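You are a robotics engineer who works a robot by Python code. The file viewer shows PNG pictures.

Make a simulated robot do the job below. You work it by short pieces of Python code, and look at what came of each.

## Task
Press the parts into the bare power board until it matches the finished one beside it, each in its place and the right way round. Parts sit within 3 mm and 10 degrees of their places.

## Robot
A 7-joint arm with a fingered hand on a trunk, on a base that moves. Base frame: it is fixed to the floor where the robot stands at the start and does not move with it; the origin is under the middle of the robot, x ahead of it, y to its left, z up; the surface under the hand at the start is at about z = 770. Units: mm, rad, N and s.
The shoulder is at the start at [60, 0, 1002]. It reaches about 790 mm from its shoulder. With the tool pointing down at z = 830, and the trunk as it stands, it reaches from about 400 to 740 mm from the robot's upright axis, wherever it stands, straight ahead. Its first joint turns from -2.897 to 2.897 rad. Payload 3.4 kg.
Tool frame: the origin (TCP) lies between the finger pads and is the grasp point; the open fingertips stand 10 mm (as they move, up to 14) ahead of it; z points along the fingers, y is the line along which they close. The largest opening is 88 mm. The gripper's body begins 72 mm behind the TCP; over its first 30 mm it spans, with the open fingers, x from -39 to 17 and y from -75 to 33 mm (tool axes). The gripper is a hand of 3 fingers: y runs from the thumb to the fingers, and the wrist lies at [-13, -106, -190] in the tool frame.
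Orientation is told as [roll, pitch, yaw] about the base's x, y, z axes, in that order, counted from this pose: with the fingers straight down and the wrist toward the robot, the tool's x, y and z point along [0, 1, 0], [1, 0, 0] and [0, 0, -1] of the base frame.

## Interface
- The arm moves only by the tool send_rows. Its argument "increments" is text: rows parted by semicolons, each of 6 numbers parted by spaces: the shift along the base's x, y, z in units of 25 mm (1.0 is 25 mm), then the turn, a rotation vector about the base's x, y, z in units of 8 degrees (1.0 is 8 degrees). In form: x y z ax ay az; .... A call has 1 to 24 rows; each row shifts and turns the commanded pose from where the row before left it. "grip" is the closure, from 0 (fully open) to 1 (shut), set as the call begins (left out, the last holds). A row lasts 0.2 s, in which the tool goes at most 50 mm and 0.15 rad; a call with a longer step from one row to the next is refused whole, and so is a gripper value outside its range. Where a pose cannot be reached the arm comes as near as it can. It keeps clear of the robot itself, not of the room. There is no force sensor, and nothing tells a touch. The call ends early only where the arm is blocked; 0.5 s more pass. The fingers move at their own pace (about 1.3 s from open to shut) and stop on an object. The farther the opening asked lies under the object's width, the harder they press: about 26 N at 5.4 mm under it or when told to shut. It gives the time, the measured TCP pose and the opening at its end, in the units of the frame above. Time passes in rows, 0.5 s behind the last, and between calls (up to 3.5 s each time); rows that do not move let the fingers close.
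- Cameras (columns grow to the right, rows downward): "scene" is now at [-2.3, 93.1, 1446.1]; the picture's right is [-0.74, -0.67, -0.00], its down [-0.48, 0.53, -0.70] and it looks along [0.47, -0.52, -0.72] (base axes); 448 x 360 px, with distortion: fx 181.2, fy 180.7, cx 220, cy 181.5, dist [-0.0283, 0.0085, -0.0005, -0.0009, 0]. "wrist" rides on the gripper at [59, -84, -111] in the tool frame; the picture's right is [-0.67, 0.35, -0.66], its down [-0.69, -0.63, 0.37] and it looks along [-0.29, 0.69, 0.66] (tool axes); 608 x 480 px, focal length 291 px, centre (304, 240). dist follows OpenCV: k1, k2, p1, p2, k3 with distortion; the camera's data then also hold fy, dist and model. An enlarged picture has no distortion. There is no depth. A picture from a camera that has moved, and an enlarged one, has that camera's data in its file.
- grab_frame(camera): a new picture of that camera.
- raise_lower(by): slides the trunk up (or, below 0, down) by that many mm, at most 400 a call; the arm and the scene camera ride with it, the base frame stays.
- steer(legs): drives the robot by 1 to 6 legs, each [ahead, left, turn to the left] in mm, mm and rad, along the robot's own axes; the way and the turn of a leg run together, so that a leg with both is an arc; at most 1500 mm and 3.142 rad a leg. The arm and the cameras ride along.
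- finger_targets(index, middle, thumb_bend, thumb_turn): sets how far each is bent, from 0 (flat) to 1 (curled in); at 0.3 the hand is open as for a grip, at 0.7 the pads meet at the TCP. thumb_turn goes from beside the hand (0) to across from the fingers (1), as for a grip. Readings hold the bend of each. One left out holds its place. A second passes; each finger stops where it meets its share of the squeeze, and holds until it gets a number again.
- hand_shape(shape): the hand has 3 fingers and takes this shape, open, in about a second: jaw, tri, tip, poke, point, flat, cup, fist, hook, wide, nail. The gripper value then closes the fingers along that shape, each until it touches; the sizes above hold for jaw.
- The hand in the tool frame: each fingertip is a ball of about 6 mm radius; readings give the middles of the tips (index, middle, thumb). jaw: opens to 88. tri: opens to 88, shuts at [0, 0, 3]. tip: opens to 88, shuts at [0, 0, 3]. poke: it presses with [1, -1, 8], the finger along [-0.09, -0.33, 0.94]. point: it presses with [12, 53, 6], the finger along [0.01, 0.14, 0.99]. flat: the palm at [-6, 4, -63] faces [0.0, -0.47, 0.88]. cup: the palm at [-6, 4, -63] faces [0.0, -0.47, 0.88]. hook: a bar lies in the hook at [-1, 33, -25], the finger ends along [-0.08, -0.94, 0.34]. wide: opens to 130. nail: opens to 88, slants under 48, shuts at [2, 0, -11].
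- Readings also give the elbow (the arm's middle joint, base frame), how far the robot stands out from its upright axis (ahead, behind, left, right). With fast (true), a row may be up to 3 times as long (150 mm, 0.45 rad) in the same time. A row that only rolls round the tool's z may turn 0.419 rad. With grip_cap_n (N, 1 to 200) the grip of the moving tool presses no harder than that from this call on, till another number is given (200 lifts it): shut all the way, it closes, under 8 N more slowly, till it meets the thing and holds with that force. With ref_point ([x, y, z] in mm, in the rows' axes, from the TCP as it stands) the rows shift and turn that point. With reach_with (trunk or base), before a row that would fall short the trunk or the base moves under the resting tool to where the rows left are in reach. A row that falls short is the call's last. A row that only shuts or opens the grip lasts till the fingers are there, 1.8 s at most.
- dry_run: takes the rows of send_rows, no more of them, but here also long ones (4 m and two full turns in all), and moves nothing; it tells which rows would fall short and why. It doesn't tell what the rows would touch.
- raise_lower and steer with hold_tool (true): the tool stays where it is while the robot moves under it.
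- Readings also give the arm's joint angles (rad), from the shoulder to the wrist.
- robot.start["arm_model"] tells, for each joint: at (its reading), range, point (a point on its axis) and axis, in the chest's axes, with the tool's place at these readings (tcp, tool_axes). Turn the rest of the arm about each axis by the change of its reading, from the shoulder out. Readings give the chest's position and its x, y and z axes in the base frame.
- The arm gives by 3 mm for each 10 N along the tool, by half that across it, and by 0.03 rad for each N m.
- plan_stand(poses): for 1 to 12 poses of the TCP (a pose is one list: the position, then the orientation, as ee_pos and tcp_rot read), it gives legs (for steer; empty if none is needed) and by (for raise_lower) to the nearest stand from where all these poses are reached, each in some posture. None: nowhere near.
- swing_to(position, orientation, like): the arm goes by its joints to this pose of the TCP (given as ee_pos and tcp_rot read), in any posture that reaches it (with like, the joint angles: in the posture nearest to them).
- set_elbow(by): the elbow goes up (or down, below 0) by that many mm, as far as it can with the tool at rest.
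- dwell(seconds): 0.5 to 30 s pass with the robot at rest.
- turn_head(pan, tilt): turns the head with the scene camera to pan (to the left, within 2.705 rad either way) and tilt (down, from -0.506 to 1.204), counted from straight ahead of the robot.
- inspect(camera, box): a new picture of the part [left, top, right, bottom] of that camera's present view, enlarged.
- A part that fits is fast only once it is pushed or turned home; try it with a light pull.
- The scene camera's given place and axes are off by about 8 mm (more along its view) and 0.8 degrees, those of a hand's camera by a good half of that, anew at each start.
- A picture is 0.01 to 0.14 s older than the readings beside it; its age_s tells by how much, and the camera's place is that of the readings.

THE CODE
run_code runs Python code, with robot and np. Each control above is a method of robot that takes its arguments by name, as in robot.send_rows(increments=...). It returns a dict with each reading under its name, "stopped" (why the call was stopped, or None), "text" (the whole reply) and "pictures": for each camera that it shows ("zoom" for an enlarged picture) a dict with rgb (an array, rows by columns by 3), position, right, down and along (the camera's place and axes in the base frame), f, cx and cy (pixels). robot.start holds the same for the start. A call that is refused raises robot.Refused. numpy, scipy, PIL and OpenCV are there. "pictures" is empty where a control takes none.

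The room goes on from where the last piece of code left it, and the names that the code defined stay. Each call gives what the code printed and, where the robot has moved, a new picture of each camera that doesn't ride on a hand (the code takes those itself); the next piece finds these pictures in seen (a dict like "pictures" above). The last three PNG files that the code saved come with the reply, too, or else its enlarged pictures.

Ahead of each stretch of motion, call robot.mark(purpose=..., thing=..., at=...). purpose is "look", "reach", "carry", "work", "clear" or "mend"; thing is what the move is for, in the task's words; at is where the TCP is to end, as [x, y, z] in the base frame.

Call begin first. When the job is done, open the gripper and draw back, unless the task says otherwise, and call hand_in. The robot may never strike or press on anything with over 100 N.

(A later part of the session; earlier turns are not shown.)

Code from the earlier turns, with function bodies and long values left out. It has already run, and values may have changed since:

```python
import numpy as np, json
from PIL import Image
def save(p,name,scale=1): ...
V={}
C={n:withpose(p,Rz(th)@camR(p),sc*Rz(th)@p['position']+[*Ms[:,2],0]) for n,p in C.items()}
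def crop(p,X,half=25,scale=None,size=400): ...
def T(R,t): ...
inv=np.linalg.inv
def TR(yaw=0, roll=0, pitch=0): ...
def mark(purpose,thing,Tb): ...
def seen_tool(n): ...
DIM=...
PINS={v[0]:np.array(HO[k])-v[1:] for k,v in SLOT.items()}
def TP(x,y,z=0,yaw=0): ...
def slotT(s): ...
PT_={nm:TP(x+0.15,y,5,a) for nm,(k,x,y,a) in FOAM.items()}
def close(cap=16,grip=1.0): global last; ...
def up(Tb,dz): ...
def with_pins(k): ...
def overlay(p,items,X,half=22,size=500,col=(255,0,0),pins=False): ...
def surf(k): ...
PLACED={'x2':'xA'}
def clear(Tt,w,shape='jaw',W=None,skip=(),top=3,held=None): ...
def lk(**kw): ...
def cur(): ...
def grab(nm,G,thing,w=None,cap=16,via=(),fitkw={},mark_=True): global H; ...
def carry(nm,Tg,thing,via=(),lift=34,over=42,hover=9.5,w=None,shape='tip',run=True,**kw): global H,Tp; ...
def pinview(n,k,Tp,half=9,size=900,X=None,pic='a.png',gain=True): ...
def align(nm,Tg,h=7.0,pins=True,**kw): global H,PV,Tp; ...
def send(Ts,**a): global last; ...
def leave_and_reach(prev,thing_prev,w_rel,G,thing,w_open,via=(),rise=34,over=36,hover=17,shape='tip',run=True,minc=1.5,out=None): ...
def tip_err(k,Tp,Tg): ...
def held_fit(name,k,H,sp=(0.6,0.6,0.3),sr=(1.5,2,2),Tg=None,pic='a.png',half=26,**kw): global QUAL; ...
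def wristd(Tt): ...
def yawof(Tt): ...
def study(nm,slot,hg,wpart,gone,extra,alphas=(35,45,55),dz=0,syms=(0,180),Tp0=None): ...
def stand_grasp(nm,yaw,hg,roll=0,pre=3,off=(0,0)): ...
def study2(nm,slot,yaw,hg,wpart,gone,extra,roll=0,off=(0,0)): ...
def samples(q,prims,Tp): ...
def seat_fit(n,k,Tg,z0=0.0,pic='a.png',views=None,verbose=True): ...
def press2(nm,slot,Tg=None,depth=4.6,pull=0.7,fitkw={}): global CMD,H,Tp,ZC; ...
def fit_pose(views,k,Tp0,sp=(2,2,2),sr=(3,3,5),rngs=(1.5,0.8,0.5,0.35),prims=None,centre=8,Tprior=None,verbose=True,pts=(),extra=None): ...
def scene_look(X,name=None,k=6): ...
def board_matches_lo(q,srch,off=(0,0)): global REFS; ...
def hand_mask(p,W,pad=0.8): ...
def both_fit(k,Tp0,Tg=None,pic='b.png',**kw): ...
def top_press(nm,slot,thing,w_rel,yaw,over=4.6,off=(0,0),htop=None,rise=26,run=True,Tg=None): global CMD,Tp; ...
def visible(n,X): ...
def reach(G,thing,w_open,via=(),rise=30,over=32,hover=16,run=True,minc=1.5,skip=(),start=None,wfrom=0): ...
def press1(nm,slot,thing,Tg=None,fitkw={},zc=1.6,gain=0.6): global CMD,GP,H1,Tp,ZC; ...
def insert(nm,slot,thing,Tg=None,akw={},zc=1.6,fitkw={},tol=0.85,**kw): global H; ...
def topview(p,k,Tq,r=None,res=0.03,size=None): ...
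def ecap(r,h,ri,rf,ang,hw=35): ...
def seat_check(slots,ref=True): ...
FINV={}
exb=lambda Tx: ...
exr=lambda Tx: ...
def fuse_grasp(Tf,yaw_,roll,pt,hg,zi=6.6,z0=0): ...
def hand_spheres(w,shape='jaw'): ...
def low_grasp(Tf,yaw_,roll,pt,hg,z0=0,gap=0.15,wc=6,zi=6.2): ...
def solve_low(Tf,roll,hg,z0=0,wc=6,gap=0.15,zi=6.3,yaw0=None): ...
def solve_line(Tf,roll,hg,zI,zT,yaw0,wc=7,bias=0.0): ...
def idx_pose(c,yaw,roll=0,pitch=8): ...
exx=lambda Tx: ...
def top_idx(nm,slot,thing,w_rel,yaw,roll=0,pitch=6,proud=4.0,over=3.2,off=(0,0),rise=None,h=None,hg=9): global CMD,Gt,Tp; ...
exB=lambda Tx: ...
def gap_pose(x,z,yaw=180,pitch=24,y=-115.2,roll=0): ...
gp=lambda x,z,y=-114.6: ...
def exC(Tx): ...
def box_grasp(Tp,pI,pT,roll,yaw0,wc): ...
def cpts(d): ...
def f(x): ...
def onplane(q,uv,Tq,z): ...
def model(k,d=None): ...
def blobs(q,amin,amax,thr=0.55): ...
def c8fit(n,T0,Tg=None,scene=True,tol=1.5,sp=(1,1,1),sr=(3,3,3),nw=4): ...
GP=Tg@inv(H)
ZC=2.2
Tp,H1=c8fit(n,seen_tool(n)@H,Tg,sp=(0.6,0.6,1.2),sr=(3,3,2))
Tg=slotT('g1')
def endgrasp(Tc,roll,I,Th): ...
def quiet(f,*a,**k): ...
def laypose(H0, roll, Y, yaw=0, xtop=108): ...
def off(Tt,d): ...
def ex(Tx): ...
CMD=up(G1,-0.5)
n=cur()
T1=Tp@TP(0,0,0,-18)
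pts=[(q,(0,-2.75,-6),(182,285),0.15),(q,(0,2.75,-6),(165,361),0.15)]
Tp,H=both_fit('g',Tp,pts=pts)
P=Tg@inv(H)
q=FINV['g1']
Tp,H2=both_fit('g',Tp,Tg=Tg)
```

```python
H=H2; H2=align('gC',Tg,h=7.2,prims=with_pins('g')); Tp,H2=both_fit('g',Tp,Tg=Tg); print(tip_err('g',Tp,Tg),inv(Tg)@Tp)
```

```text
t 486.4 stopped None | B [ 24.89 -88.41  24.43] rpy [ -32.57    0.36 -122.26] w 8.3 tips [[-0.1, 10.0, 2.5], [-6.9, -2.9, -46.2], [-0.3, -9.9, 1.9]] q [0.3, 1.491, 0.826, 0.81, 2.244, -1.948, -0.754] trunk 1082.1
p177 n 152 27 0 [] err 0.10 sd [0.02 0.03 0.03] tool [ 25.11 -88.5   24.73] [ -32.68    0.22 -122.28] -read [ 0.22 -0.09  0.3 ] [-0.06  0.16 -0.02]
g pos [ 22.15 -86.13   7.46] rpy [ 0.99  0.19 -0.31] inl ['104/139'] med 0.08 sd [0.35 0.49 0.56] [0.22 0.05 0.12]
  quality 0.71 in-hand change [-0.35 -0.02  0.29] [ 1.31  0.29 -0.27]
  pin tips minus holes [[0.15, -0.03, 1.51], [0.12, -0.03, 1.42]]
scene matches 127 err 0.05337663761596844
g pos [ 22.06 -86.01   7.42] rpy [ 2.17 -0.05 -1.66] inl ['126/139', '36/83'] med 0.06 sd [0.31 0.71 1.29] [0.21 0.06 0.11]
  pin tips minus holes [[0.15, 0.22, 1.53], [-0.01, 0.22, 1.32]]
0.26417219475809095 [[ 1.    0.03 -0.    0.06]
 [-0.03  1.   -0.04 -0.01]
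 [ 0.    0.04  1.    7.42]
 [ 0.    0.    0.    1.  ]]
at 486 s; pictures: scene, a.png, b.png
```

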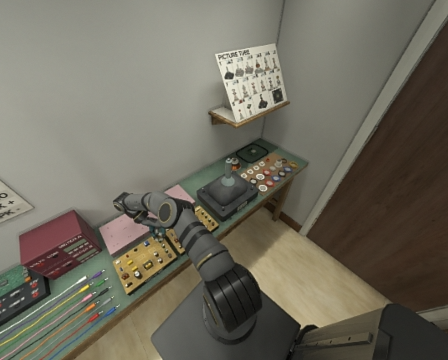

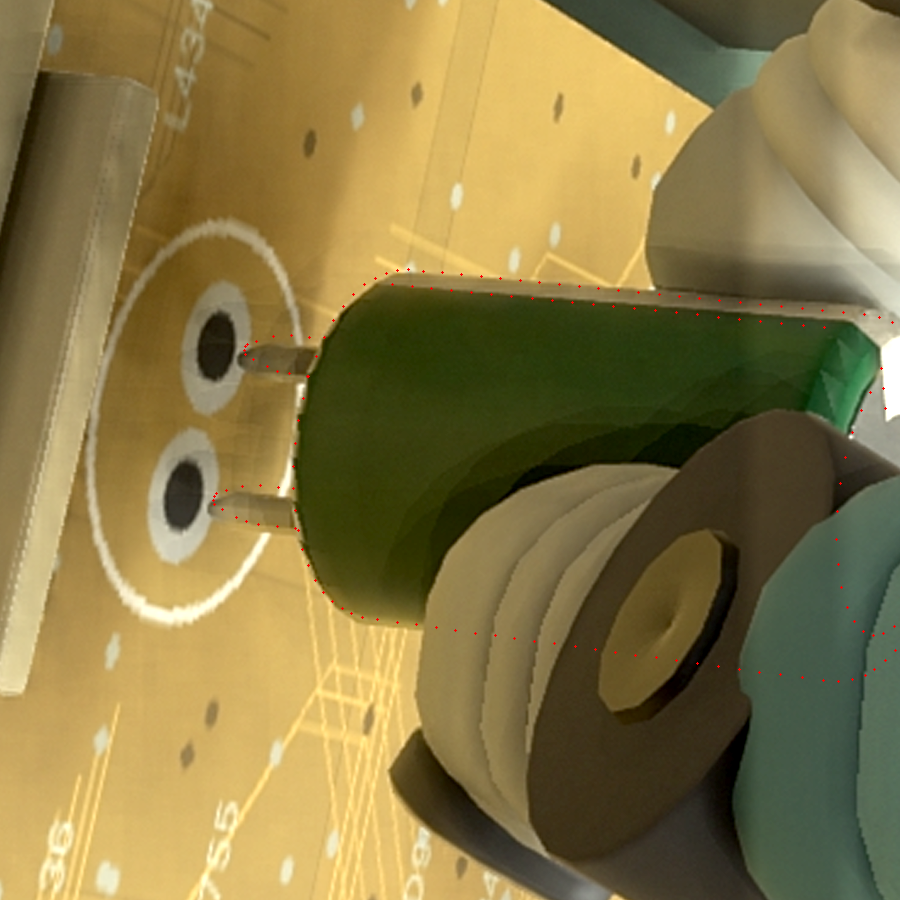

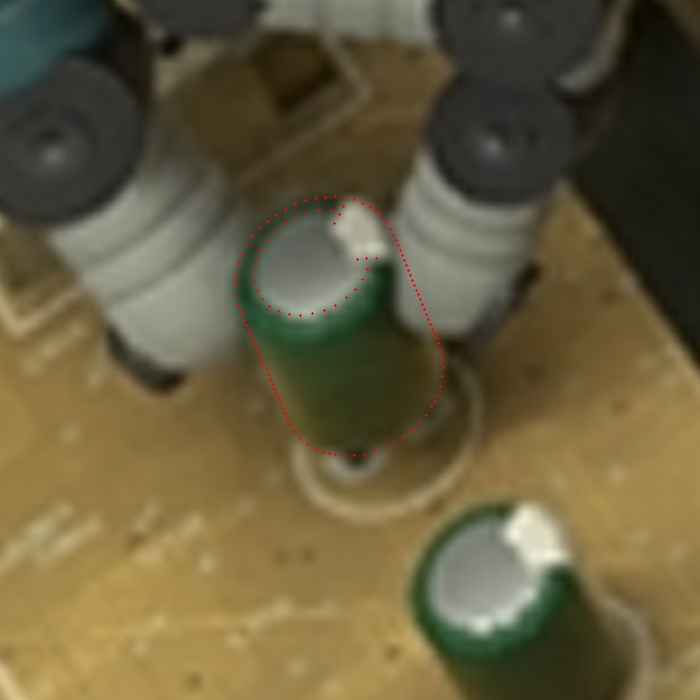

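```python
H=H2; ok=press1('gC','g1','green capacitor',gain=0.85,fitkw=dict(prims=with_pins('g'))); print(ok,(seen_tool(cur())-CMD)[:3,3]); pinview(cur(),'g',Tp,X=(Tp@[0,0,3,1])[:3],half=18)
```

```text
t 487.9 stopped None | B [ 24.59 -88.45  20.93] rpy [ -31.71   -1.59 -120.6 ] w 9.3 tips [[0.7, 9.4, 3.1], [-6.7, -2.2, -47.9], [-0.3, -9.9, 1.9]] q [0.265, 1.508, 0.808, 0.782, 2.222, -1.962, -0.763] trunk 1082.1
p178 n 125 23 0 [] err 0.08 sd [0.02 0.04 0.04] tool [ 24.89 -88.05  20.71] [ -31.79   -1.59 -120.64] -read [ 0.29  0.39 -0.22] [ 0.04  0.06 -0.04]
g pos [ 21.74 -86.01   4.66] rpy [ 0.74 -0.53 -0.04] inl ['122/138'] med 0.04 sd [0.37 0.81 1.25] [0.32 0.08 0.17]
  quality 0.88 in-hand change [0.02 0.25 1.33] [ 0.57 -0.64 -0.03]
  pin tips minus holes [[-0.2, 0.07, -1.3], [-0.2, 0.07, -1.37]]
True [-0.24 -0.19  1.72]
at 488 s; pictures: scene, a.png
```

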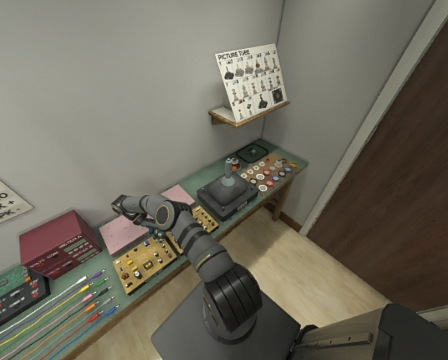

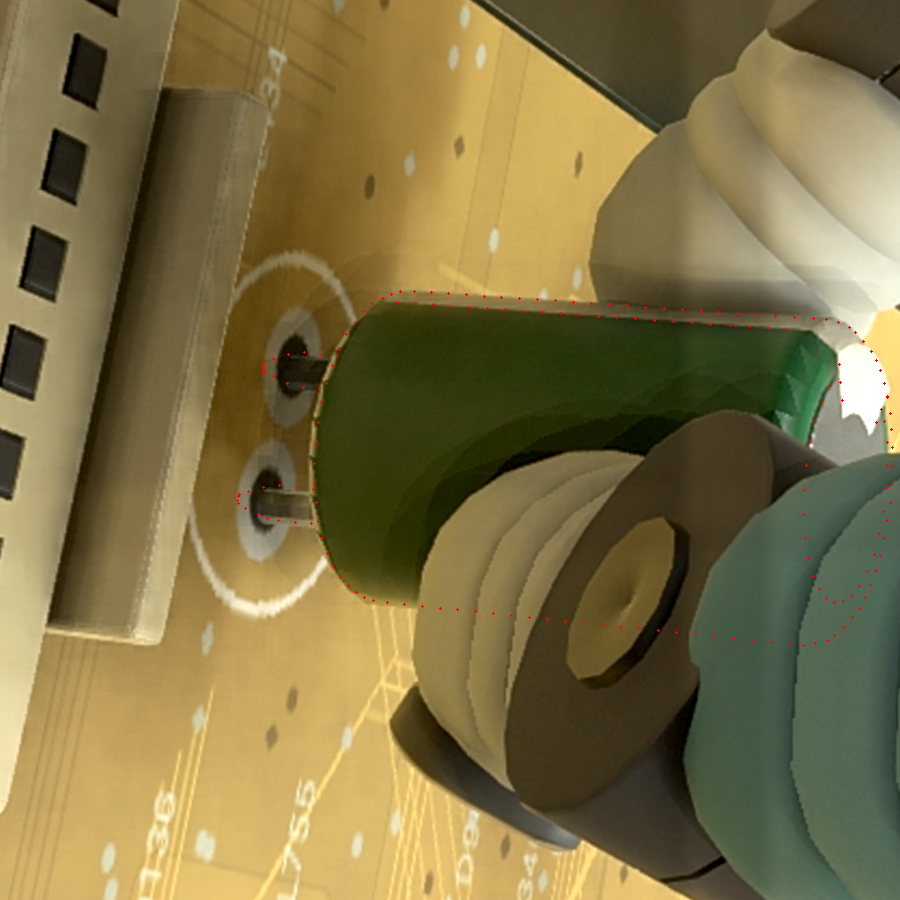

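```python
H=H1; close(22); n=lk(k=2); Tp,H=held_fit(n,'g',H,Tg=Tg,pic=None,prims=with_pins('g'),sp=(0.5,0.5,0.6),sr=(3,3,3)); pinview(n,'g',Tp,X=(Tp@[0,0,5,1])[:3],half=20); print(inv(Tg)@Tp,[(inv(H)@np.r_[t,1])[:3] for t in V[n]['tips']])
```

```text
t 488.3 stopped None | B [ 24.68 -88.34  20.63] rpy [ -31.71   -1.59 -120.6 ] w 9.4 tips [[0.7, 8.3, 3.2], [-6.8, -2.0, -49.3], [-0.6, -9.2, 2.1]] q [0.264, 1.51, 0.808, 0.78, 2.222, -1.962, -0.763] trunk 1082.1
p179 n 124 23 0 [] err 0.09 sd [0.02 0.04 0.04] tool [ 24.98 -87.92  20.41] [ -31.79   -1.61 -120.63] -read [ 0.3   0.42 -0.21] [ 0.03  0.07 -0.04]
g pos [ 21.76 -85.95   4.61] rpy [ 0.73 -0.71 -0.39] inl ['105/134'] med 0.04 sd [0.44 0.98 1.49] [0.37 0.09 0.19]
  quality 0.76 in-hand change [-0.07 -0.07  0.24] [ 0.01 -0.19 -0.35]
  pin tips minus holes [[-0.15, 0.12, -1.35], [-0.19, 0.12, -1.42]]
[[ 1.    0.01 -0.01 -0.24]
 [-0.01  1.   -0.01  0.05]
 [ 0.01  0.01  1.    4.61]
 [ 0.    0.    0.    1.  ]] [array([-1.77, -8.47, 13.08]), array([23.08, -8.5 , 61.05]), array([ 6.62,  6.96, 13.91])]
at 488 s; pictures: scene, a.png
```

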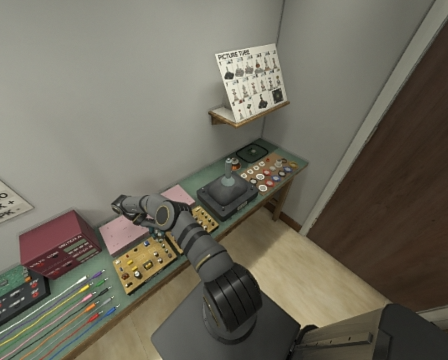

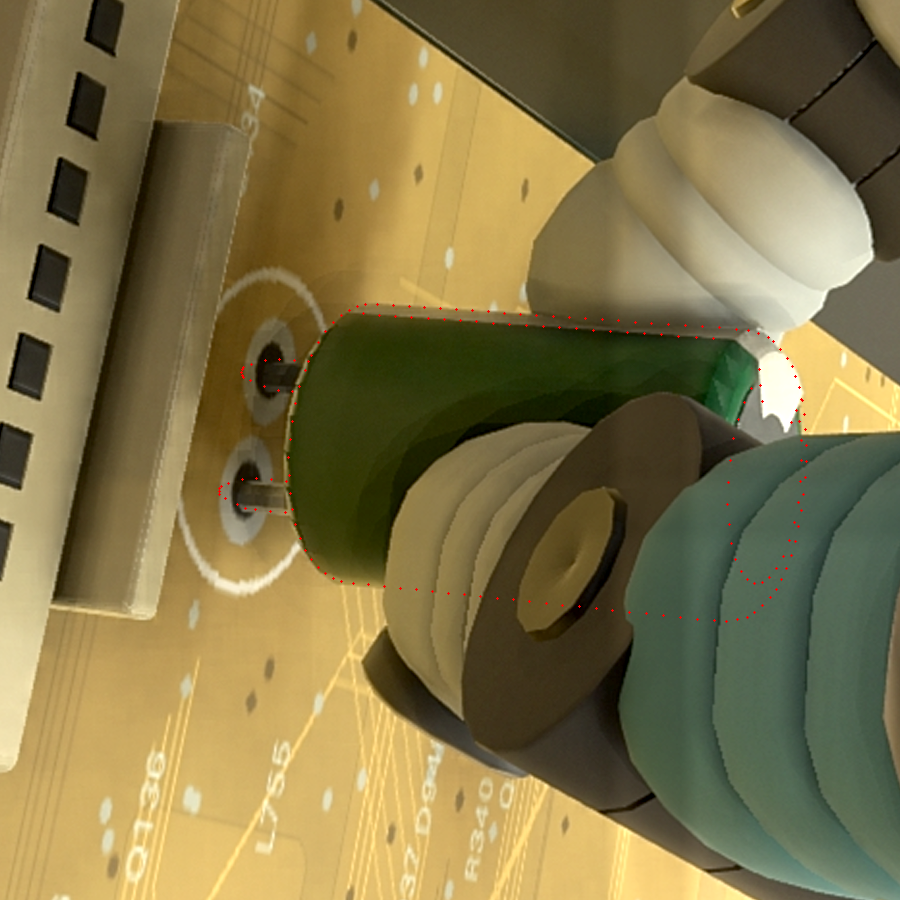

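```python
dz_=(Tg@inv(H))[2,3]-GP[2,3]; GP=up(GP,dz_); ZC=ZC-dz_; print(dz_,ZC,clear(up(GP,-2),6,'tip',skip=('gC',)))
print(press2('gC','g1',depth=4.2))
```

```text
-1.6040541093788452 3.2040541093788453 [(2.0, 'board', 'nail'), (4.6, 'conn8', 'tprox'), (14.5, 'gA', 'itip')]
t 490.4 stopped None | B [ 25.84 -87.9   16.63] rpy [ -31.71   -1.59 -120.6 ] w 7.6 tips [[0.9, 8.4, 2.9], [-6.8, -2.0, -49.3], [-0.6, -9.5, 2.1]] q [0.258, 1.522, 0.805, 0.763, 2.217, -1.96, -0.77] trunk 1082.0
p180 n 119 21 0 [] err 0.09 sd [0.02 0.04 0.04] tool [ 25.67 -88.31  16.53] [ -31.78   -1.59 -120.64] -read [-0.17 -0.41 -0.1 ] [ 0.04  0.05 -0.04]
SEAT g [ 0.03 -0.16  0.44] [ 0.83  0.49 -3.25] quality 0.52
hand below command -0.04
False
at 490 s; pictures: scene, a.png
```

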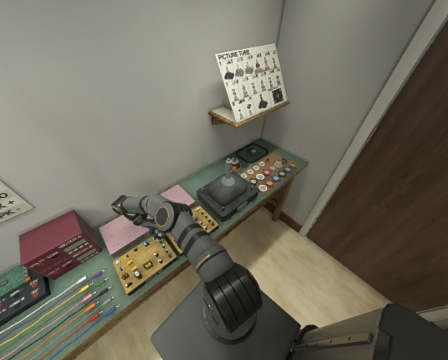

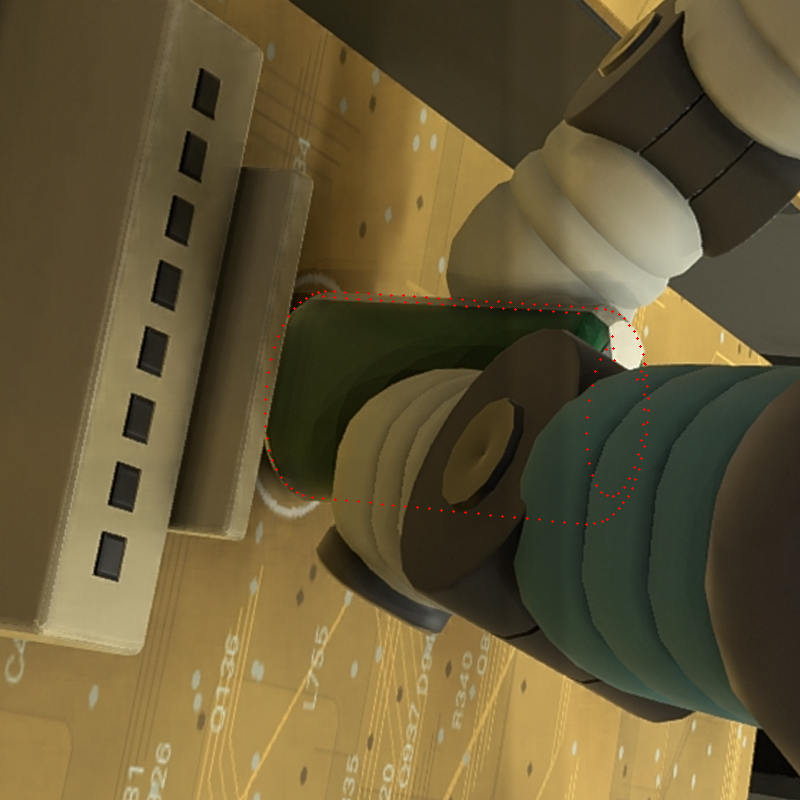

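```python
n=cur(); qs=scene_look(Tg[:3,3]+[0,0,12]); qs['Ttool']=seen_tool(n); qs['tips']=V[n]['tips']
seat_fit(n,'g',Tg,views=[qs],pic=None); seat_fit(n,'g',Tg,views=[C[n+'z'],qs],pic=None)
for g_ in ('g2',): seat_fit(n,'g',slotT(g_),views=[scene_look(slotT(g_)[:3,3]+[0,0,12])],pic=None)
save(overlay(qs,[('g',Tg),('g',slotT('g2'))],Tg[:3,3]+[-8,0,14],half=26,size=800),'b.png'); pinview(n,'g',Tg,X=Tg[:3,3]+[0,0,10],half=15)
```

```text
scene matches 122 err 0.054714850255592494
SEAT g [-0.01 -0.11  0.09] [ 0.6  -0.02 -0.1 ] quality 0.41
SEAT g [-0.01 -0.19  0.27] [ 0.98  0.04 -2.02] quality 0.54
scene matches 119 err 0.0561869617620353
SEAT g [ 0.02  0.24 -0.03] [-1.34  0.02  0.39] quality 0.63
at 490 s; pictures: b.png, a.png
```

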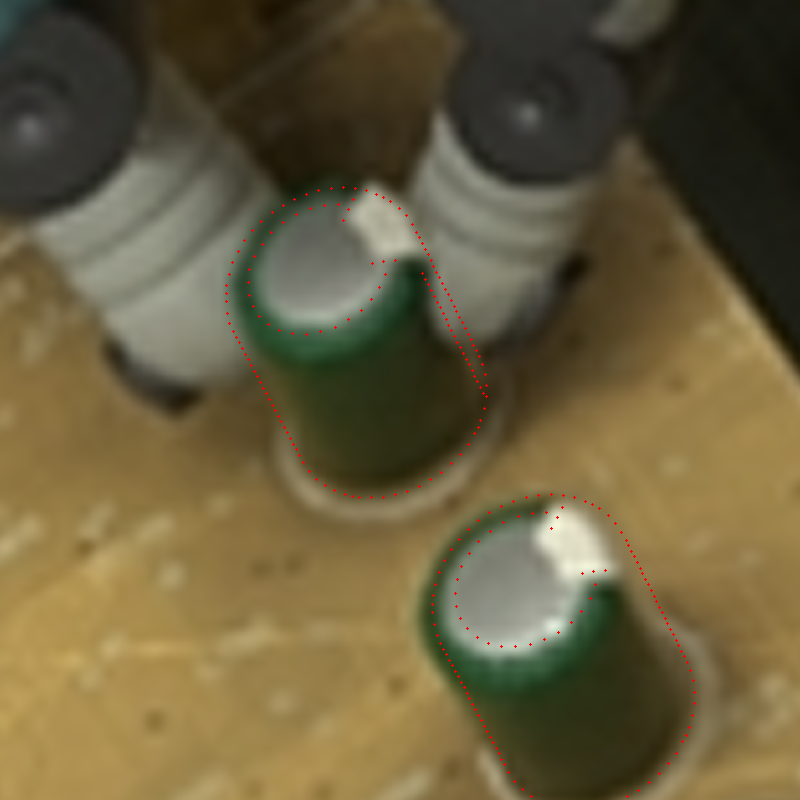

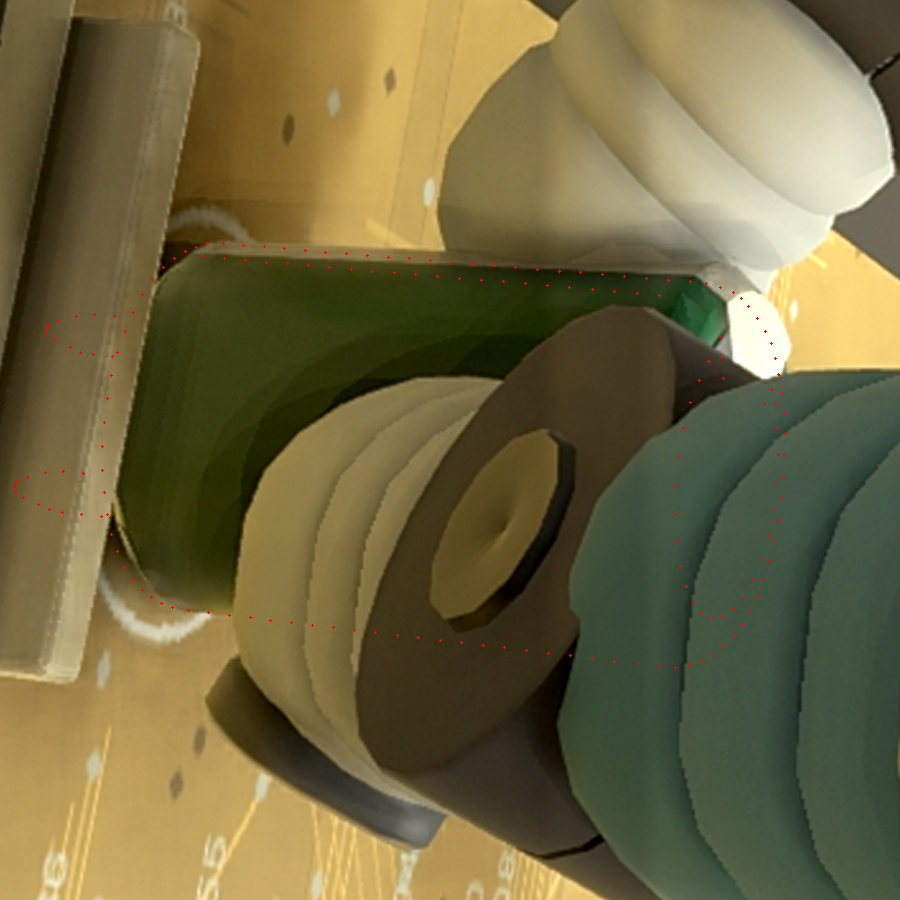

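```python
mark('work','green capacitor',GP)
send([up(GP,z) for z in (0.7,-2,-4.5,-6.2,-6.2)]); ZC=-6.2; CMD=up(GP,ZC); n=lk(k=2)
Tp,ql=seat_fit(n,'g',Tg,pic=None); print('hand above command',(seen_tool(n)-CMD)[:3,3]); pinview(n,'g',Tg,X=Tg[:3,3]+[0,0,10],half=15)
```

```text
t 491.7 stopped None | B [ 26.38 -87.33  16.03] rpy [ -31.66   -1.65 -120.71] w 6.8 tips [[0.8, 7.4, 3.7], [-6.8, -1.2, -50.1], [-0.1, -8.0, 1.9]] q [0.253, 1.531, 0.805, 0.749, 2.215, -1.96, -0.775] trunk 1082.2
p181 n 114 19 0 [] err 0.10 sd [0.03 0.04 0.04] tool [ 25.84 -88.31  14.6 ] [ -31.73   -1.59 -120.68] -read [-0.54 -0.97 -1.42] [0.09 0.03 0.03]
SEAT g [ 0.02 -0.07  0.29] [ 0.86  0.37 -1.25] quality 0.54
hand above command [ 0.71 -0.45  5.02]
at 492 s; pictures: scene, a.png
```

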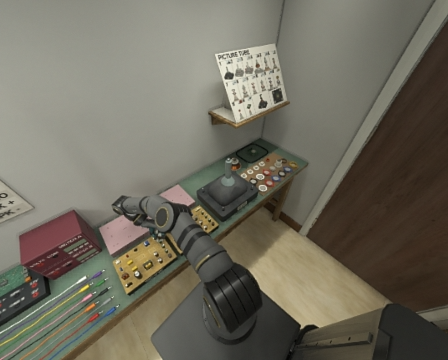

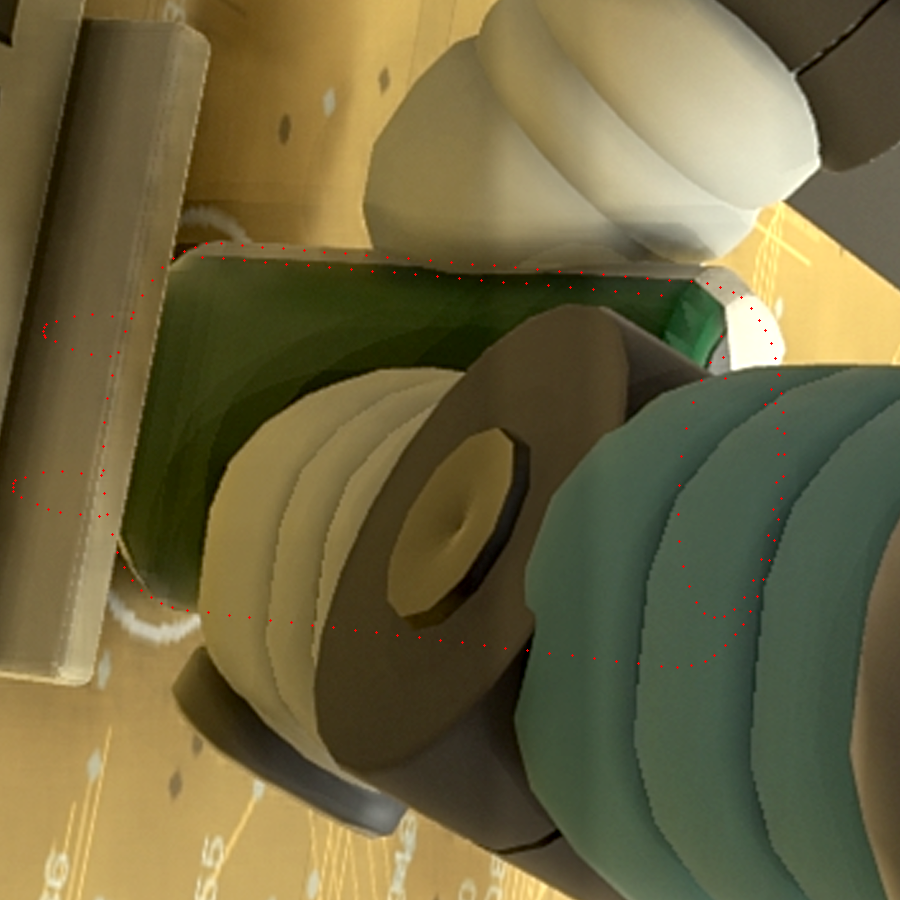

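```python
send([up(GP,z) for z in (-6.2,-2.5,0.9)]); ZC=0.9; CMD=up(GP,ZC); n=lk(k=2)
Tp,ql=seat_fit(n,'g',Tg,pic=None); print('hand above command',(seen_tool(n)-CMD)[:3,3]); pinview(n,'g',Tg,X=Tg[:3,3]+[0,0,10],half=15)
```

```text
t 492.8 stopped None | B [ 25.1  -88.49  16.93] rpy [ -31.71   -1.59 -120.66] w 6.8 tips [[2.8, 9.6, 2.4], [-6.8, -1.2, -50.1], [1.1, -9.0, 1.9]] q [0.258, 1.52, 0.806, 0.763, 2.217, -1.96, -0.77] trunk 1082.0
p182 n 120 21 0 [] err 0.09 sd [0.02 0.04 0.04] tool [ 25.41 -88.01  16.69] [ -31.79   -1.6  -120.63] -read [ 0.31  0.48 -0.24] [0.03 0.07 0.03]
SEAT g [ 0.03 -0.12  0.21] [0.65 0.28 0.39] quality 0.65
hand above command [ 0.28 -0.15  0.  ]
at 493 s; pictures: scene, a.png
```

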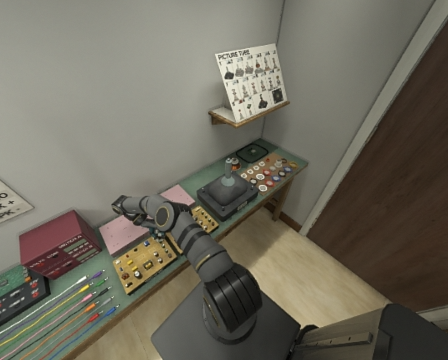

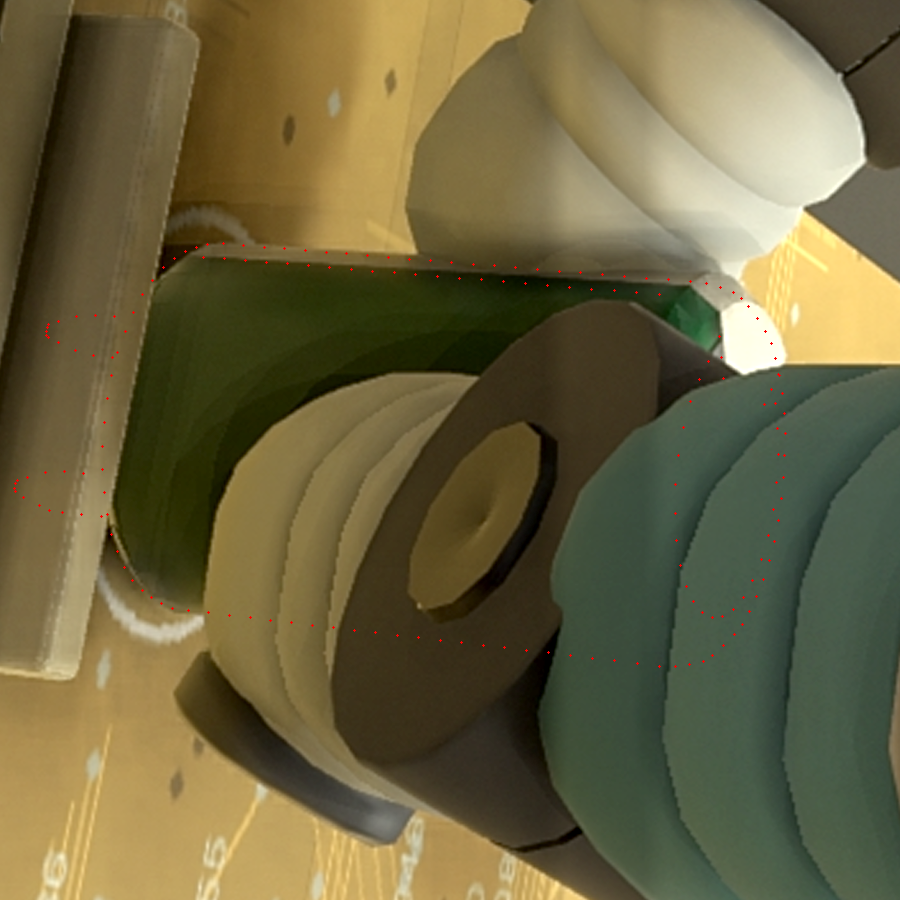

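```python
PLACED['g1']='gC'; PT_['gC']=Tg.copy()
print(DIM['hs'],PINS['hs'],PT_['hsA'],PT_['hsB'],slotT('hs1'),slotT('hs2'))
ims=[]
for s in ('hs1','hs2'):
    Tt=TP(0,-232,0,0)@slotT(s); ims.append(overlay(FINV[s],[('hs',Tt)],(Tt@[0,0,14,1])[:3],half=26,size=450)['rgb'])
for nm in ('hsA','hsB'):
    X=(PT_[nm]@[0,0,14,1])[:3]; qs=scene_look(X); ims.append(overlay(qs,[('hs',PT_[nm])],X,half=26,size=450)['rgb'])
Image.fromarray(np.vstack([np.hstack(ims[:2]),np.hstack(ims[2:])])).save('a.png')
for nm,slot,extra in (('hsA','hs1',{}),('hsB','hs2',{'hsA':('hs',slotT('hs1'))})):
    for yaw,wp,o in ((0,12,(4.6,0)),(180,12,(4.6,0)),(90,22,(2,0)),(-90,22,(2,0))):
        try: study2(nm,slot,yaw,22,wp,gone=('hsA',) if nm=='hsB' else (),extra=extra,off=o)
        except Exception as e: print(e)
```

```text
[np.float64(1.3788372156822546), np.float64(11.997141303930805), np.float64(27.549992327747265), np.float64(10.640676823850228), np.float64(5.528823237812942), np.float64(4.948839951689973), np.float64(3.1678118603111614), np.float64(19.23074524467865)] [[ 0  9]
 [ 0 -9]] [[  1.     0.     0.   250.15]
 [  0.     1.     0.   -54.  ]
 [  0.     0.     1.     5.  ]
 [  0.     0.     0.     1.  ]] [[  -1.     -0.      0.    250.15]
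 [   0.     -1.      0.   -116.  ]
 [   0.      0.      1.      5.  ]
 [   0.      0.      0.      1.  ]] [[ 1.  0.  0. 16.]
 [ 0.  1.  0.  8.]
 [ 0.  0.  1.  0.]
 [ 0.  0.  0.  1.]] [[  1.   0.   0.  14.]
 [  0.   1.   0. -40.]
 [  0.   0.   1.   0.]
 [  0.   0.   0.   1.]]
scene matches 16 err 0.061473880921471866
scene matches 9 err 0.053901407996915625
hsA hs1 pick 0 526 [(12.6, 'foam', 'nail'), (19.8, 'wall', 'iprox')] | place -2 322 [(12.7, 'board', 'nail'), (12.9, 'trafo', 'tprox'), (14.1, 'ntc', 'idist')]
hsA hs1 pick 180 754 [(-112.8, 'wall', 'wrist'), (12.6, 'foam', 'nail')] | place 178 539 [(12.4, 'ntc', 'tIP'), (12.7, 'board', 'nail'), (14.2, 'trafo', 'imid')]
hsA hs1 pick 90 644 [(-4.6, 'wall', 'wrist'), (12.4, 'foam', 'nail')] | place 88 414 [(8.2, 'xB', 'itip'), (12.5, 'board', 'nail'), (25.0, 'relay', 'tIP')]
hsA hs1 pick -90 652 [(-21.7, 'wall', 'cam'), (12.4, 'foam', 'nail')] | place -92 468 [(7.4, 'xB', 'tdist'), (12.5, 'board', 'nail'), (23.6, 'xA', 'tdist')]
'hsA'
'hsA'
'hsA'
'hsA'
at 493 s; pictures: a.png
```

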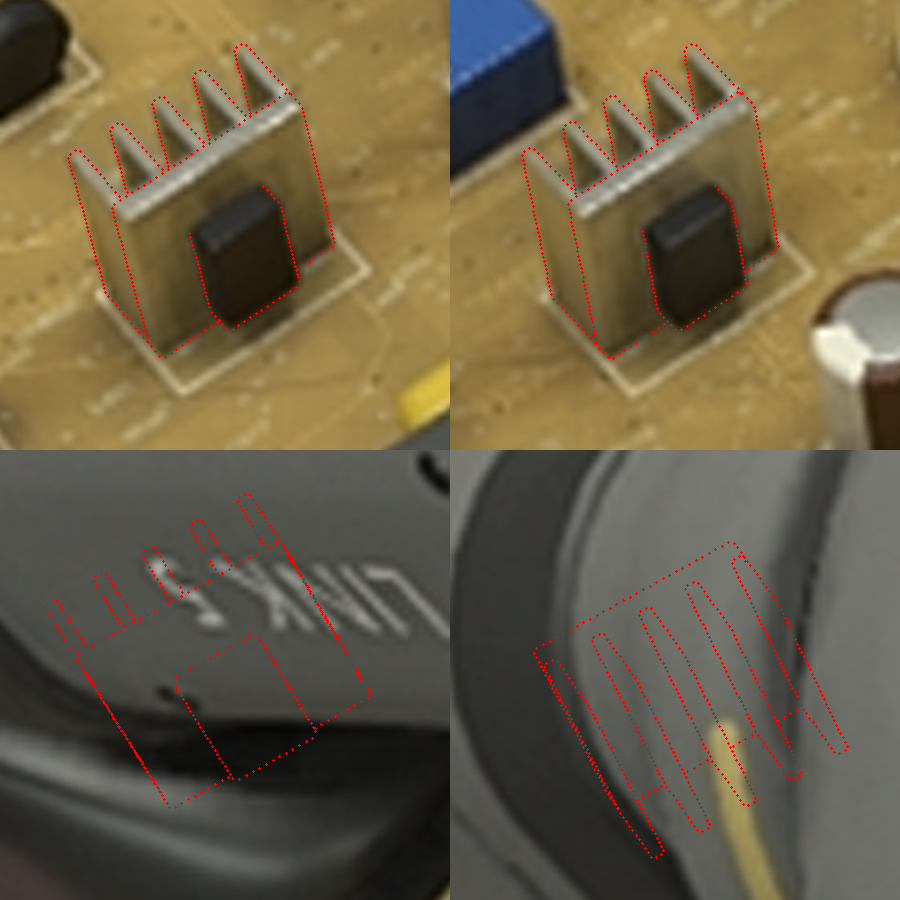

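```python
for hg,wp,o in ((15.5,16,(2.55,0)),(17,16,(2.55,0)),(24.5,12,(4.6,0))):
    print('hg',hg)
    study2('hsA','hs1',0,hg,wp,gone=(),extra=(),off=o)
    study2('hsB','hs2',0,hg,wp,gone=('hsA',),extra=('hs1',),off=o)
    for nm in ('hsA','hsB'):
        G=stand_grasp(nm,0,hg,off=o); P_,R_,N_=hand_spheres(wp-2.6,'tip'); Pp=(P_@G[:3,:3].T+G[:3,3]-PT_[nm][:3,3])@PT_[nm][:3,:3]
        d=surf('hs')[1].query(Pp)[0]-R_; seen_={}
        for i in np.argsort(d): seen_.setdefault(N_[i],round(float(d[i]),1))
        print('   ',nm,list(seen_.items())[:8])
```

```text
hg 15.5
hsA hs1 pick 0 525 [(6.0, 'foam', 'nail'), (21.8, 'wall', 'iprox')] | place -2 323 [(6.1, 'board', 'nail'), (6.4, 'trafo', 'tprox'), (10.5, 'ntc', 'imid')]
hsB hs2 pick 0 516 [(6.0, 'foam', 'nail'), (26.9, 'wall', 'iprox')] | place 178 526 [(-1.3, 'bB', 'imid'), (2.1, 'relay', 'tIP'), (6.1, 'board', 'nail')]
    hsA [('tdist', -2.9), ('ttip', -2.6), ('itip', -0.6), ('idist', -0.6), ('tIP', 3.0), ('mcurl', 5.8), ('nail', 6.6), ('imid', 8.0)]
    hsB [('tdist', -2.9), ('ttip', -2.6), ('itip', -0.6), ('idist', -0.6), ('tIP', 2.3), ('mcurl', 6.3), ('nail', 6.7), ('tprox', 8.5)]
hg 17
hsA hs1 pick 0 525 [(7.5, 'foam', 'nail'), (21.8, 'wall', 'iprox')] | place -2 322 [(7.3, 'trafo', 'tprox'), (7.6, 'board', 'nail'), (11.6, 'ntc', 'imid')]
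hsB hs2 pick 0 516 [(7.5, 'foam', 'nail'), (26.9, 'wall', 'iprox')] | place 178 525 [(-0.2, 'bB', 'imid'), (3.1, 'relay', 'tIP'), (7.6, 'board', 'nail')]
    hsA [('tdist', -2.9), ('ttip', -2.6), ('itip', -0.6), ('idist', -0.6), ('tIP', 3.6), ('nail', 6.6), ('mcurl', 7.3), ('imid', 8.0)]
    hsB [('tdist', -2.9), ('ttip', -2.6), ('itip', -0.6), ('idist', -0.6), ('tIP', 2.3), ('nail', 6.7), ('mcurl', 7.7), ('tprox', 8.8)]
hg 24.5
hsA hs1 pick 0 526 [(15.1, 'foam', 'nail'), (19.8, 'wall', 'iprox')] | place -2 322 [(14.7, 'trafo', 'tprox'), (15.2, 'board', 'nail'), (15.6, 'ntc', 'idist')]
hsB hs2 pick 0 513 [(15.1, 'foam', 'nail'), (29.0, 'wall', 'iprox')] | place 178 526 [(6.9, 'bB', 'imid'), (8.2, 'relay', 'tdist'), (15.2, 'board', 'nail')]
    hsA [('tdist', -2.8), ('ttip', -2.5), ('itip', -0.5), ('idist', -0.5), ('nail', 2.6), ('tIP', 3.8), ('imid', 11.0), ('tprox', 13.0)]
    hsB [('tdist', -2.8), ('ttip', -2.5), ('itip', -0.5), ('idist', -0.5), ('tIP', 3.7), ('nail', 6.8), ('imid', 11.0), ('tprox', 12.9)]
at 493 s; pictures: none, as the robot has not moved
```

```python
G=stand_grasp('hsA',0,16.3,off=(2.55,0)); print(clear(G,28,'tip',skip=()))
n=leave_and_reach('gC','green capacitor',19,G,'heat sink',28,via=[T(TR(-60,-12,-2),[130,-70,85])],rise=34,over=40,hover=20)
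if n:
    qs=scene_look((PT_['hsA']@[0,0,14,1])[:3]); save(overlay(qs,[('hs',PT_['hsA'])],(PT_['hsA']@[0,0,14,1])[:3],half=30,size=600),'b.png')
    save(overlay(C[n],[('hs',PT_['hsA'])],(PT_['hsA']@[0,0,14,1])[:3],half=34,size=800),'a.png')
```

```text
[(4.4, 'hsA', 'tdist'), (6.8, 'foam', 'nail'), (21.7, 'wall', 'iprox')]
release [(5.7, 'conn8', 'tIP'), (14.3, 'gA', 'itip'), (16.7, 'relay', 'tprox')] path [(9.9, 'hsA', 'itip'), (12.4, 'conn8', 'tIP'), (14.4, 'board', 'nail'), (15.3, 'gA', 'itip')] every row is in reach
t 494.3 stopped None | B [ 25.5  -88.44  16.83] rpy [ -31.6    -1.59 -120.6 ] w 20.3 tips [[1.3, 15.4, 2.9], [-7.2, -2.7, -40.1], [1.3, -16.1, 2.5]] q [0.258, 1.522, 0.806, 0.763, 2.217, -1.96, -0.77] trunk 1082.1
t 495.4 stopped None | B [ 29.15 -87.11  51.83] rpy [ -31.03   -1.14 -118.25] w 20.4 tips [[1.3, 15.4, 2.9], [-7.2, -2.7, -40.1], [1.3, -16.1, 2.5]] q [0.281, 1.424, 0.827, 0.85, 2.218, -1.984, -0.77] trunk 1082.1
t 499.5 stopped None | B [254.6  -53.58  45.04] rpy [-0.   -3.12 -1.65] w 28.9 tips [[-0.1, 20.3, 2.8], [-7.4, -3.4, -39.6], [-0.1, -21.1, 2.0]] q [0.422, 1.302, 0.806, 1.101, 1.548, -0.56, -2.105] trunk 1081.9
p183 n 0 0 13 [] err 0.18 sd [0.14 0.07 0.09] tool [254.36 -54.09  44.62] [-0.06 -3.09 -1.65] -read [-0.24 -0.5  -0.42] [-0.05  0.03  0.  ]
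scene matches 24 err 0.07587320799290667
at 499 s; pictures: scene, b.png, a.png
```

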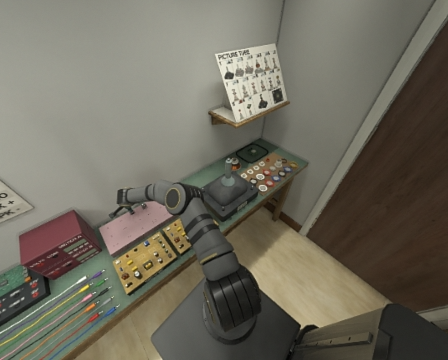

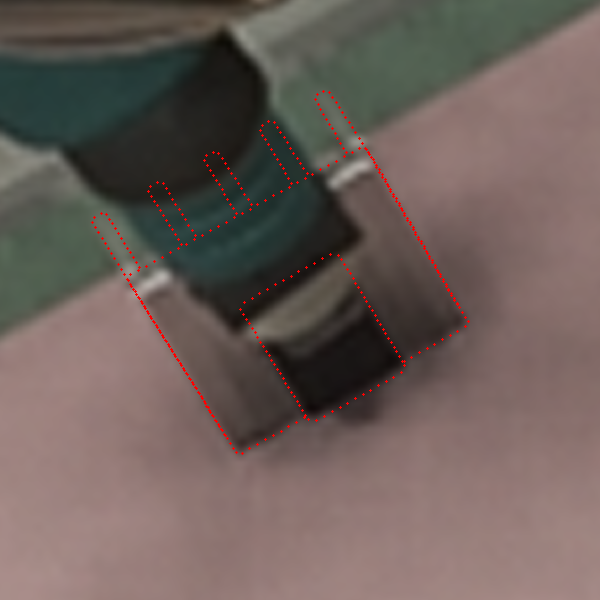

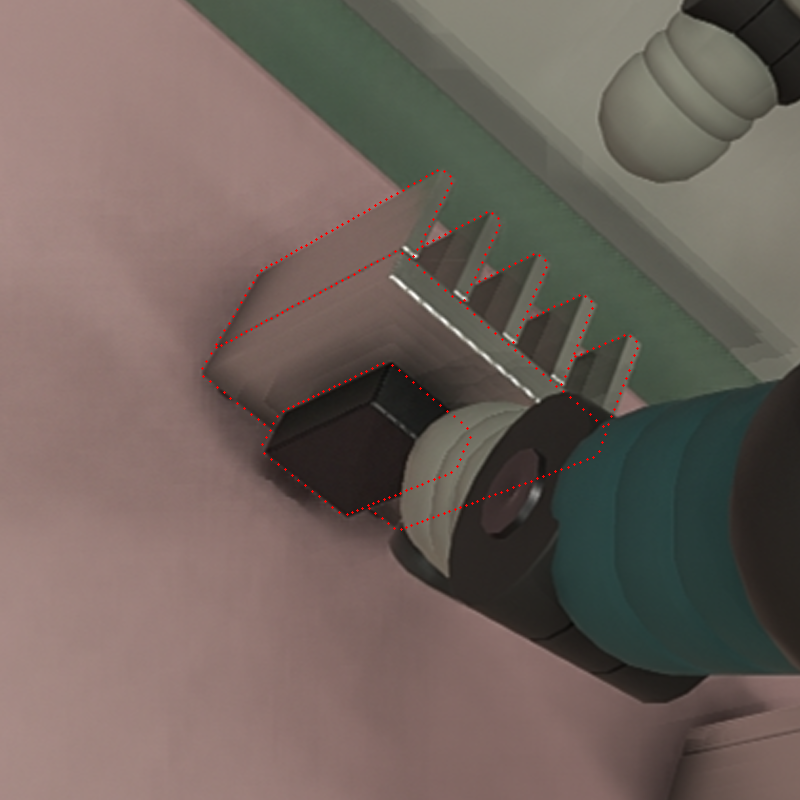

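```python
print(clear(G,28,'tip',skip=()))
Tp=grab('hsA',G,'heat sink',cap=22,fitkw=dict(rngs=(0.8,0.5,0.35),sr=(1.5,1.5,2.5))); n=cur(); print(inv(PT_['hsA'])@Tp,[(inv(H)@np.r_[t,1])[:3] for t in V[n]['tips']])
```

```text
[(4.4, 'hsA', 'tdist'), (6.8, 'foam', 'nail'), (21.7, 'wall', 'iprox')]
t 500.4 stopped None | B [253.32 -54.64  23.44] rpy [-0.06 -3.07 -1.65] w 28.9 tips [[-0.1, 20.3, 2.8], [-7.4, -3.4, -39.6], [-0.1, -21.1, 2.0]] q [0.403, 1.344, 0.777, 1.079, 1.513, -0.531, -2.066] trunk 1081.9
t 502.0 stopped None | B [253.33 -54.74  23.34] rpy [-0.06 -3.07 -1.65] w 10.9 tips [[1.1, 8.1, 3.0], [-6.9, -2.7, -44.4], [-1.3, -12.8, 2.6]] q [0.403, 1.344, 0.777, 1.079, 1.511, -0.531, -2.065] trunk 1081.9
p184 n 0 0 11 [] err 0.08 sd [0.11 0.06 0.1 ] tool [253.45 -54.16  23.19] [-0.04 -3.05 -1.7 ] -read [ 0.12  0.58 -0.16] [ 0.03  0.02 -0.05]
hs pos [250.09 -54.5    5.09] rpy [-0.01  0.31  1.47] inl ['190/258'] med 0.04 sd [0.31 0.38 0.47] [0.16 0.11 0.18]
  part in tool [-0.44 -4.31 17.9 ] u [-0.    0.06 -1.  ] y [ 1.   -0.06 -0.  ]
[[ 1.   -0.03  0.01 -0.06]
 [ 0.03  1.    0.   -0.5 ]
 [-0.01 -0.    1.    0.09]
 [ 0.    0.    0.    1.  ]] [array([11.58,  0.9 , 15.6 ]), array([-2.4 , -6.34, 62.28]), array([-9.41, -0.34, 14.77])]
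at 502 s; pictures: scene, b.png
```

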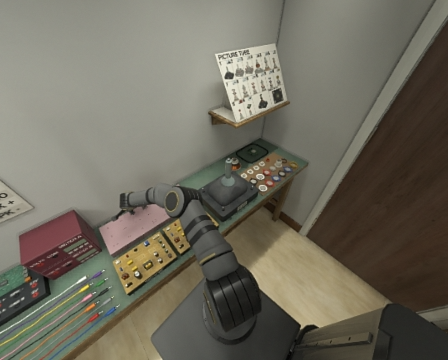

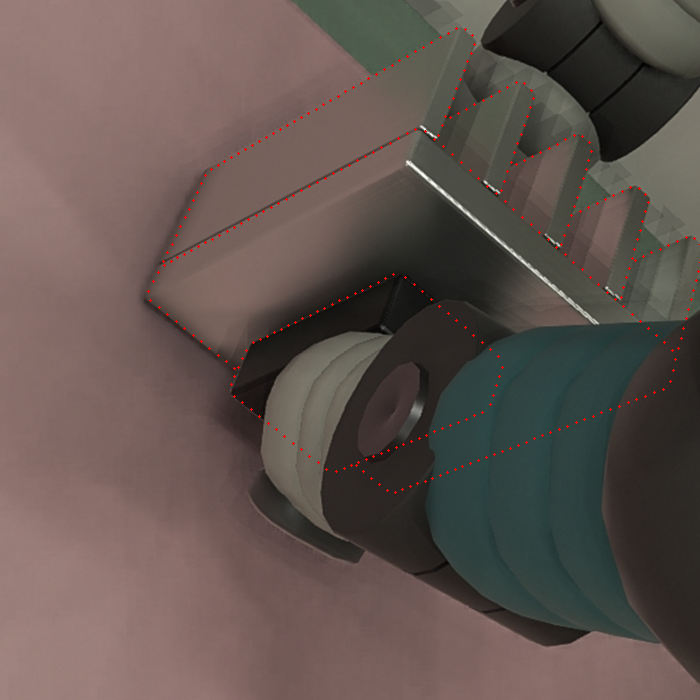

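```python
Tg=slotT('hs1')
H2=carry('hsA',Tg,'heat sink',lift=36,over=44,hover=10,w=16,rngs=(1.2,0.7,0.4),half=30)
if H2 is not None: Tb,Hb=both_fit('hs',Tp,Tg=Tg)
```

```text
clear [(4.0, 'board', 'held'), (6.5, 'foam', 'held'), (14.3, 'trafo', 'tprox'), (18.9, 'ntc', 'idist')]
every row is in reach
t 504.8 stopped None | B [18.49  7.79 28.52] rpy [-0.12 -3.18 -3.14] w 9.9 tips [[1.1, 8.1, 3.0], [-7.0, -2.0, -50.7], [1.0, -12.7, 2.2]] q [0.538, 0.949, 0.859, 2.204, 0.852, -0.897, -0.948] trunk 1082.6
p185 n 243 42 17 [] err 0.12 sd [0.02 0.01 0.02] tool [18.58  8.36 27.84] [-0.16 -3.09 -3.11] -read [ 0.09  0.57 -0.67] [-0.04  0.1   0.03]
hs pos [15.02  9.26  9.81] rpy [ 0.55  0.56 -1.71] inl ['216/252'] med 0.03 sd [0.26 0.29 0.33] [0.18 0.11 0.2 ]
  quality 0.86 in-hand change [-0.21  1.21  0.07] [ 0.7   0.27 -1.76]
  pin tips minus holes [[-0.77, 1.32, 3.9], [-1.31, 1.33, 3.73]]
scene matches 54 err 0.12156222580094123
Traceback (most recent call last):
  File "code69", line 11, in fit_pose
    e,ok,w=find_edges(q,uv,S[:,7:9],sc,max(rng,0.9/nat)); w=w*np.sqrt(np.clip(S[:,10]/sc/0.7,0.1,1))*min(1,(nat/5))**0.6; D.append((q,S[ok],e[ok],w[ok],len(S)))
           ~~~~~~~~~~^^^^^^^^^^^^^^^^^^^^^^^^^^^^^^^^^^^
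  File "code31", line 35, in find_edges
    s,G=edge_profile(p,uv,n,sc,rng)
        ~~~~~~~~~~~~^^^^^^^^^^^^^^^
  File "code31", line 31, in edge_profile
    I=sum(cv2.remap(L,(pts+k*t)[...,0].astype(np.float32),(pts+k*t)[...,1].astype(np.float32),cv2.INTER_LINEAR,borderMode=cv2.BORDER_REPLICATE) for k in(-1,0,1))/3
      ~~~^^^^^^^^^^^^^^^^^^^^^^^^^^^^^^^^^^^^^^^^^^^^^^^^^^^^^^^^^^^^^^^^^^^^^^^^^^^^^^^^^^^^^^^^^^^^^^^^^^^^^^^^^^^^^^^^^^^^^^^^^^^^^^^^^^^^^^^^^^^^^^^^^^^^^^^^
  File "code31", line 31, in <genexpr>
    I=sum(cv2.remap(L,(pts+k*t)[...,0].astype(np.float32),(pts+k*t)[...,1].astype(np.float32),cv2.INTER_LINEAR,borderMode=cv2.BORDER_REPLICATE) for k in(-1,0,1))/3
          ~~~~~~~~~^^^^^^^^^^^^^^^^^^^^^^^^^^^^^^^^^^^^^^^^^^^^^^^^^^^^^^^^^^^^^^^^^^^^^^^^^^^^^^^^^^^^^^^^^^^^^^^^^^^^^^^^^^^^^^^^^^^^^^^^^^^^
cv2.error: OpenCV(4.12.0) /io/opencv/modules/imgproc/src/imgwarp.cpp:1703: error: (-215:Assertion failed) !_map1.empty() in function 'remap'
at 505 s; pictures: scene, a.png
```

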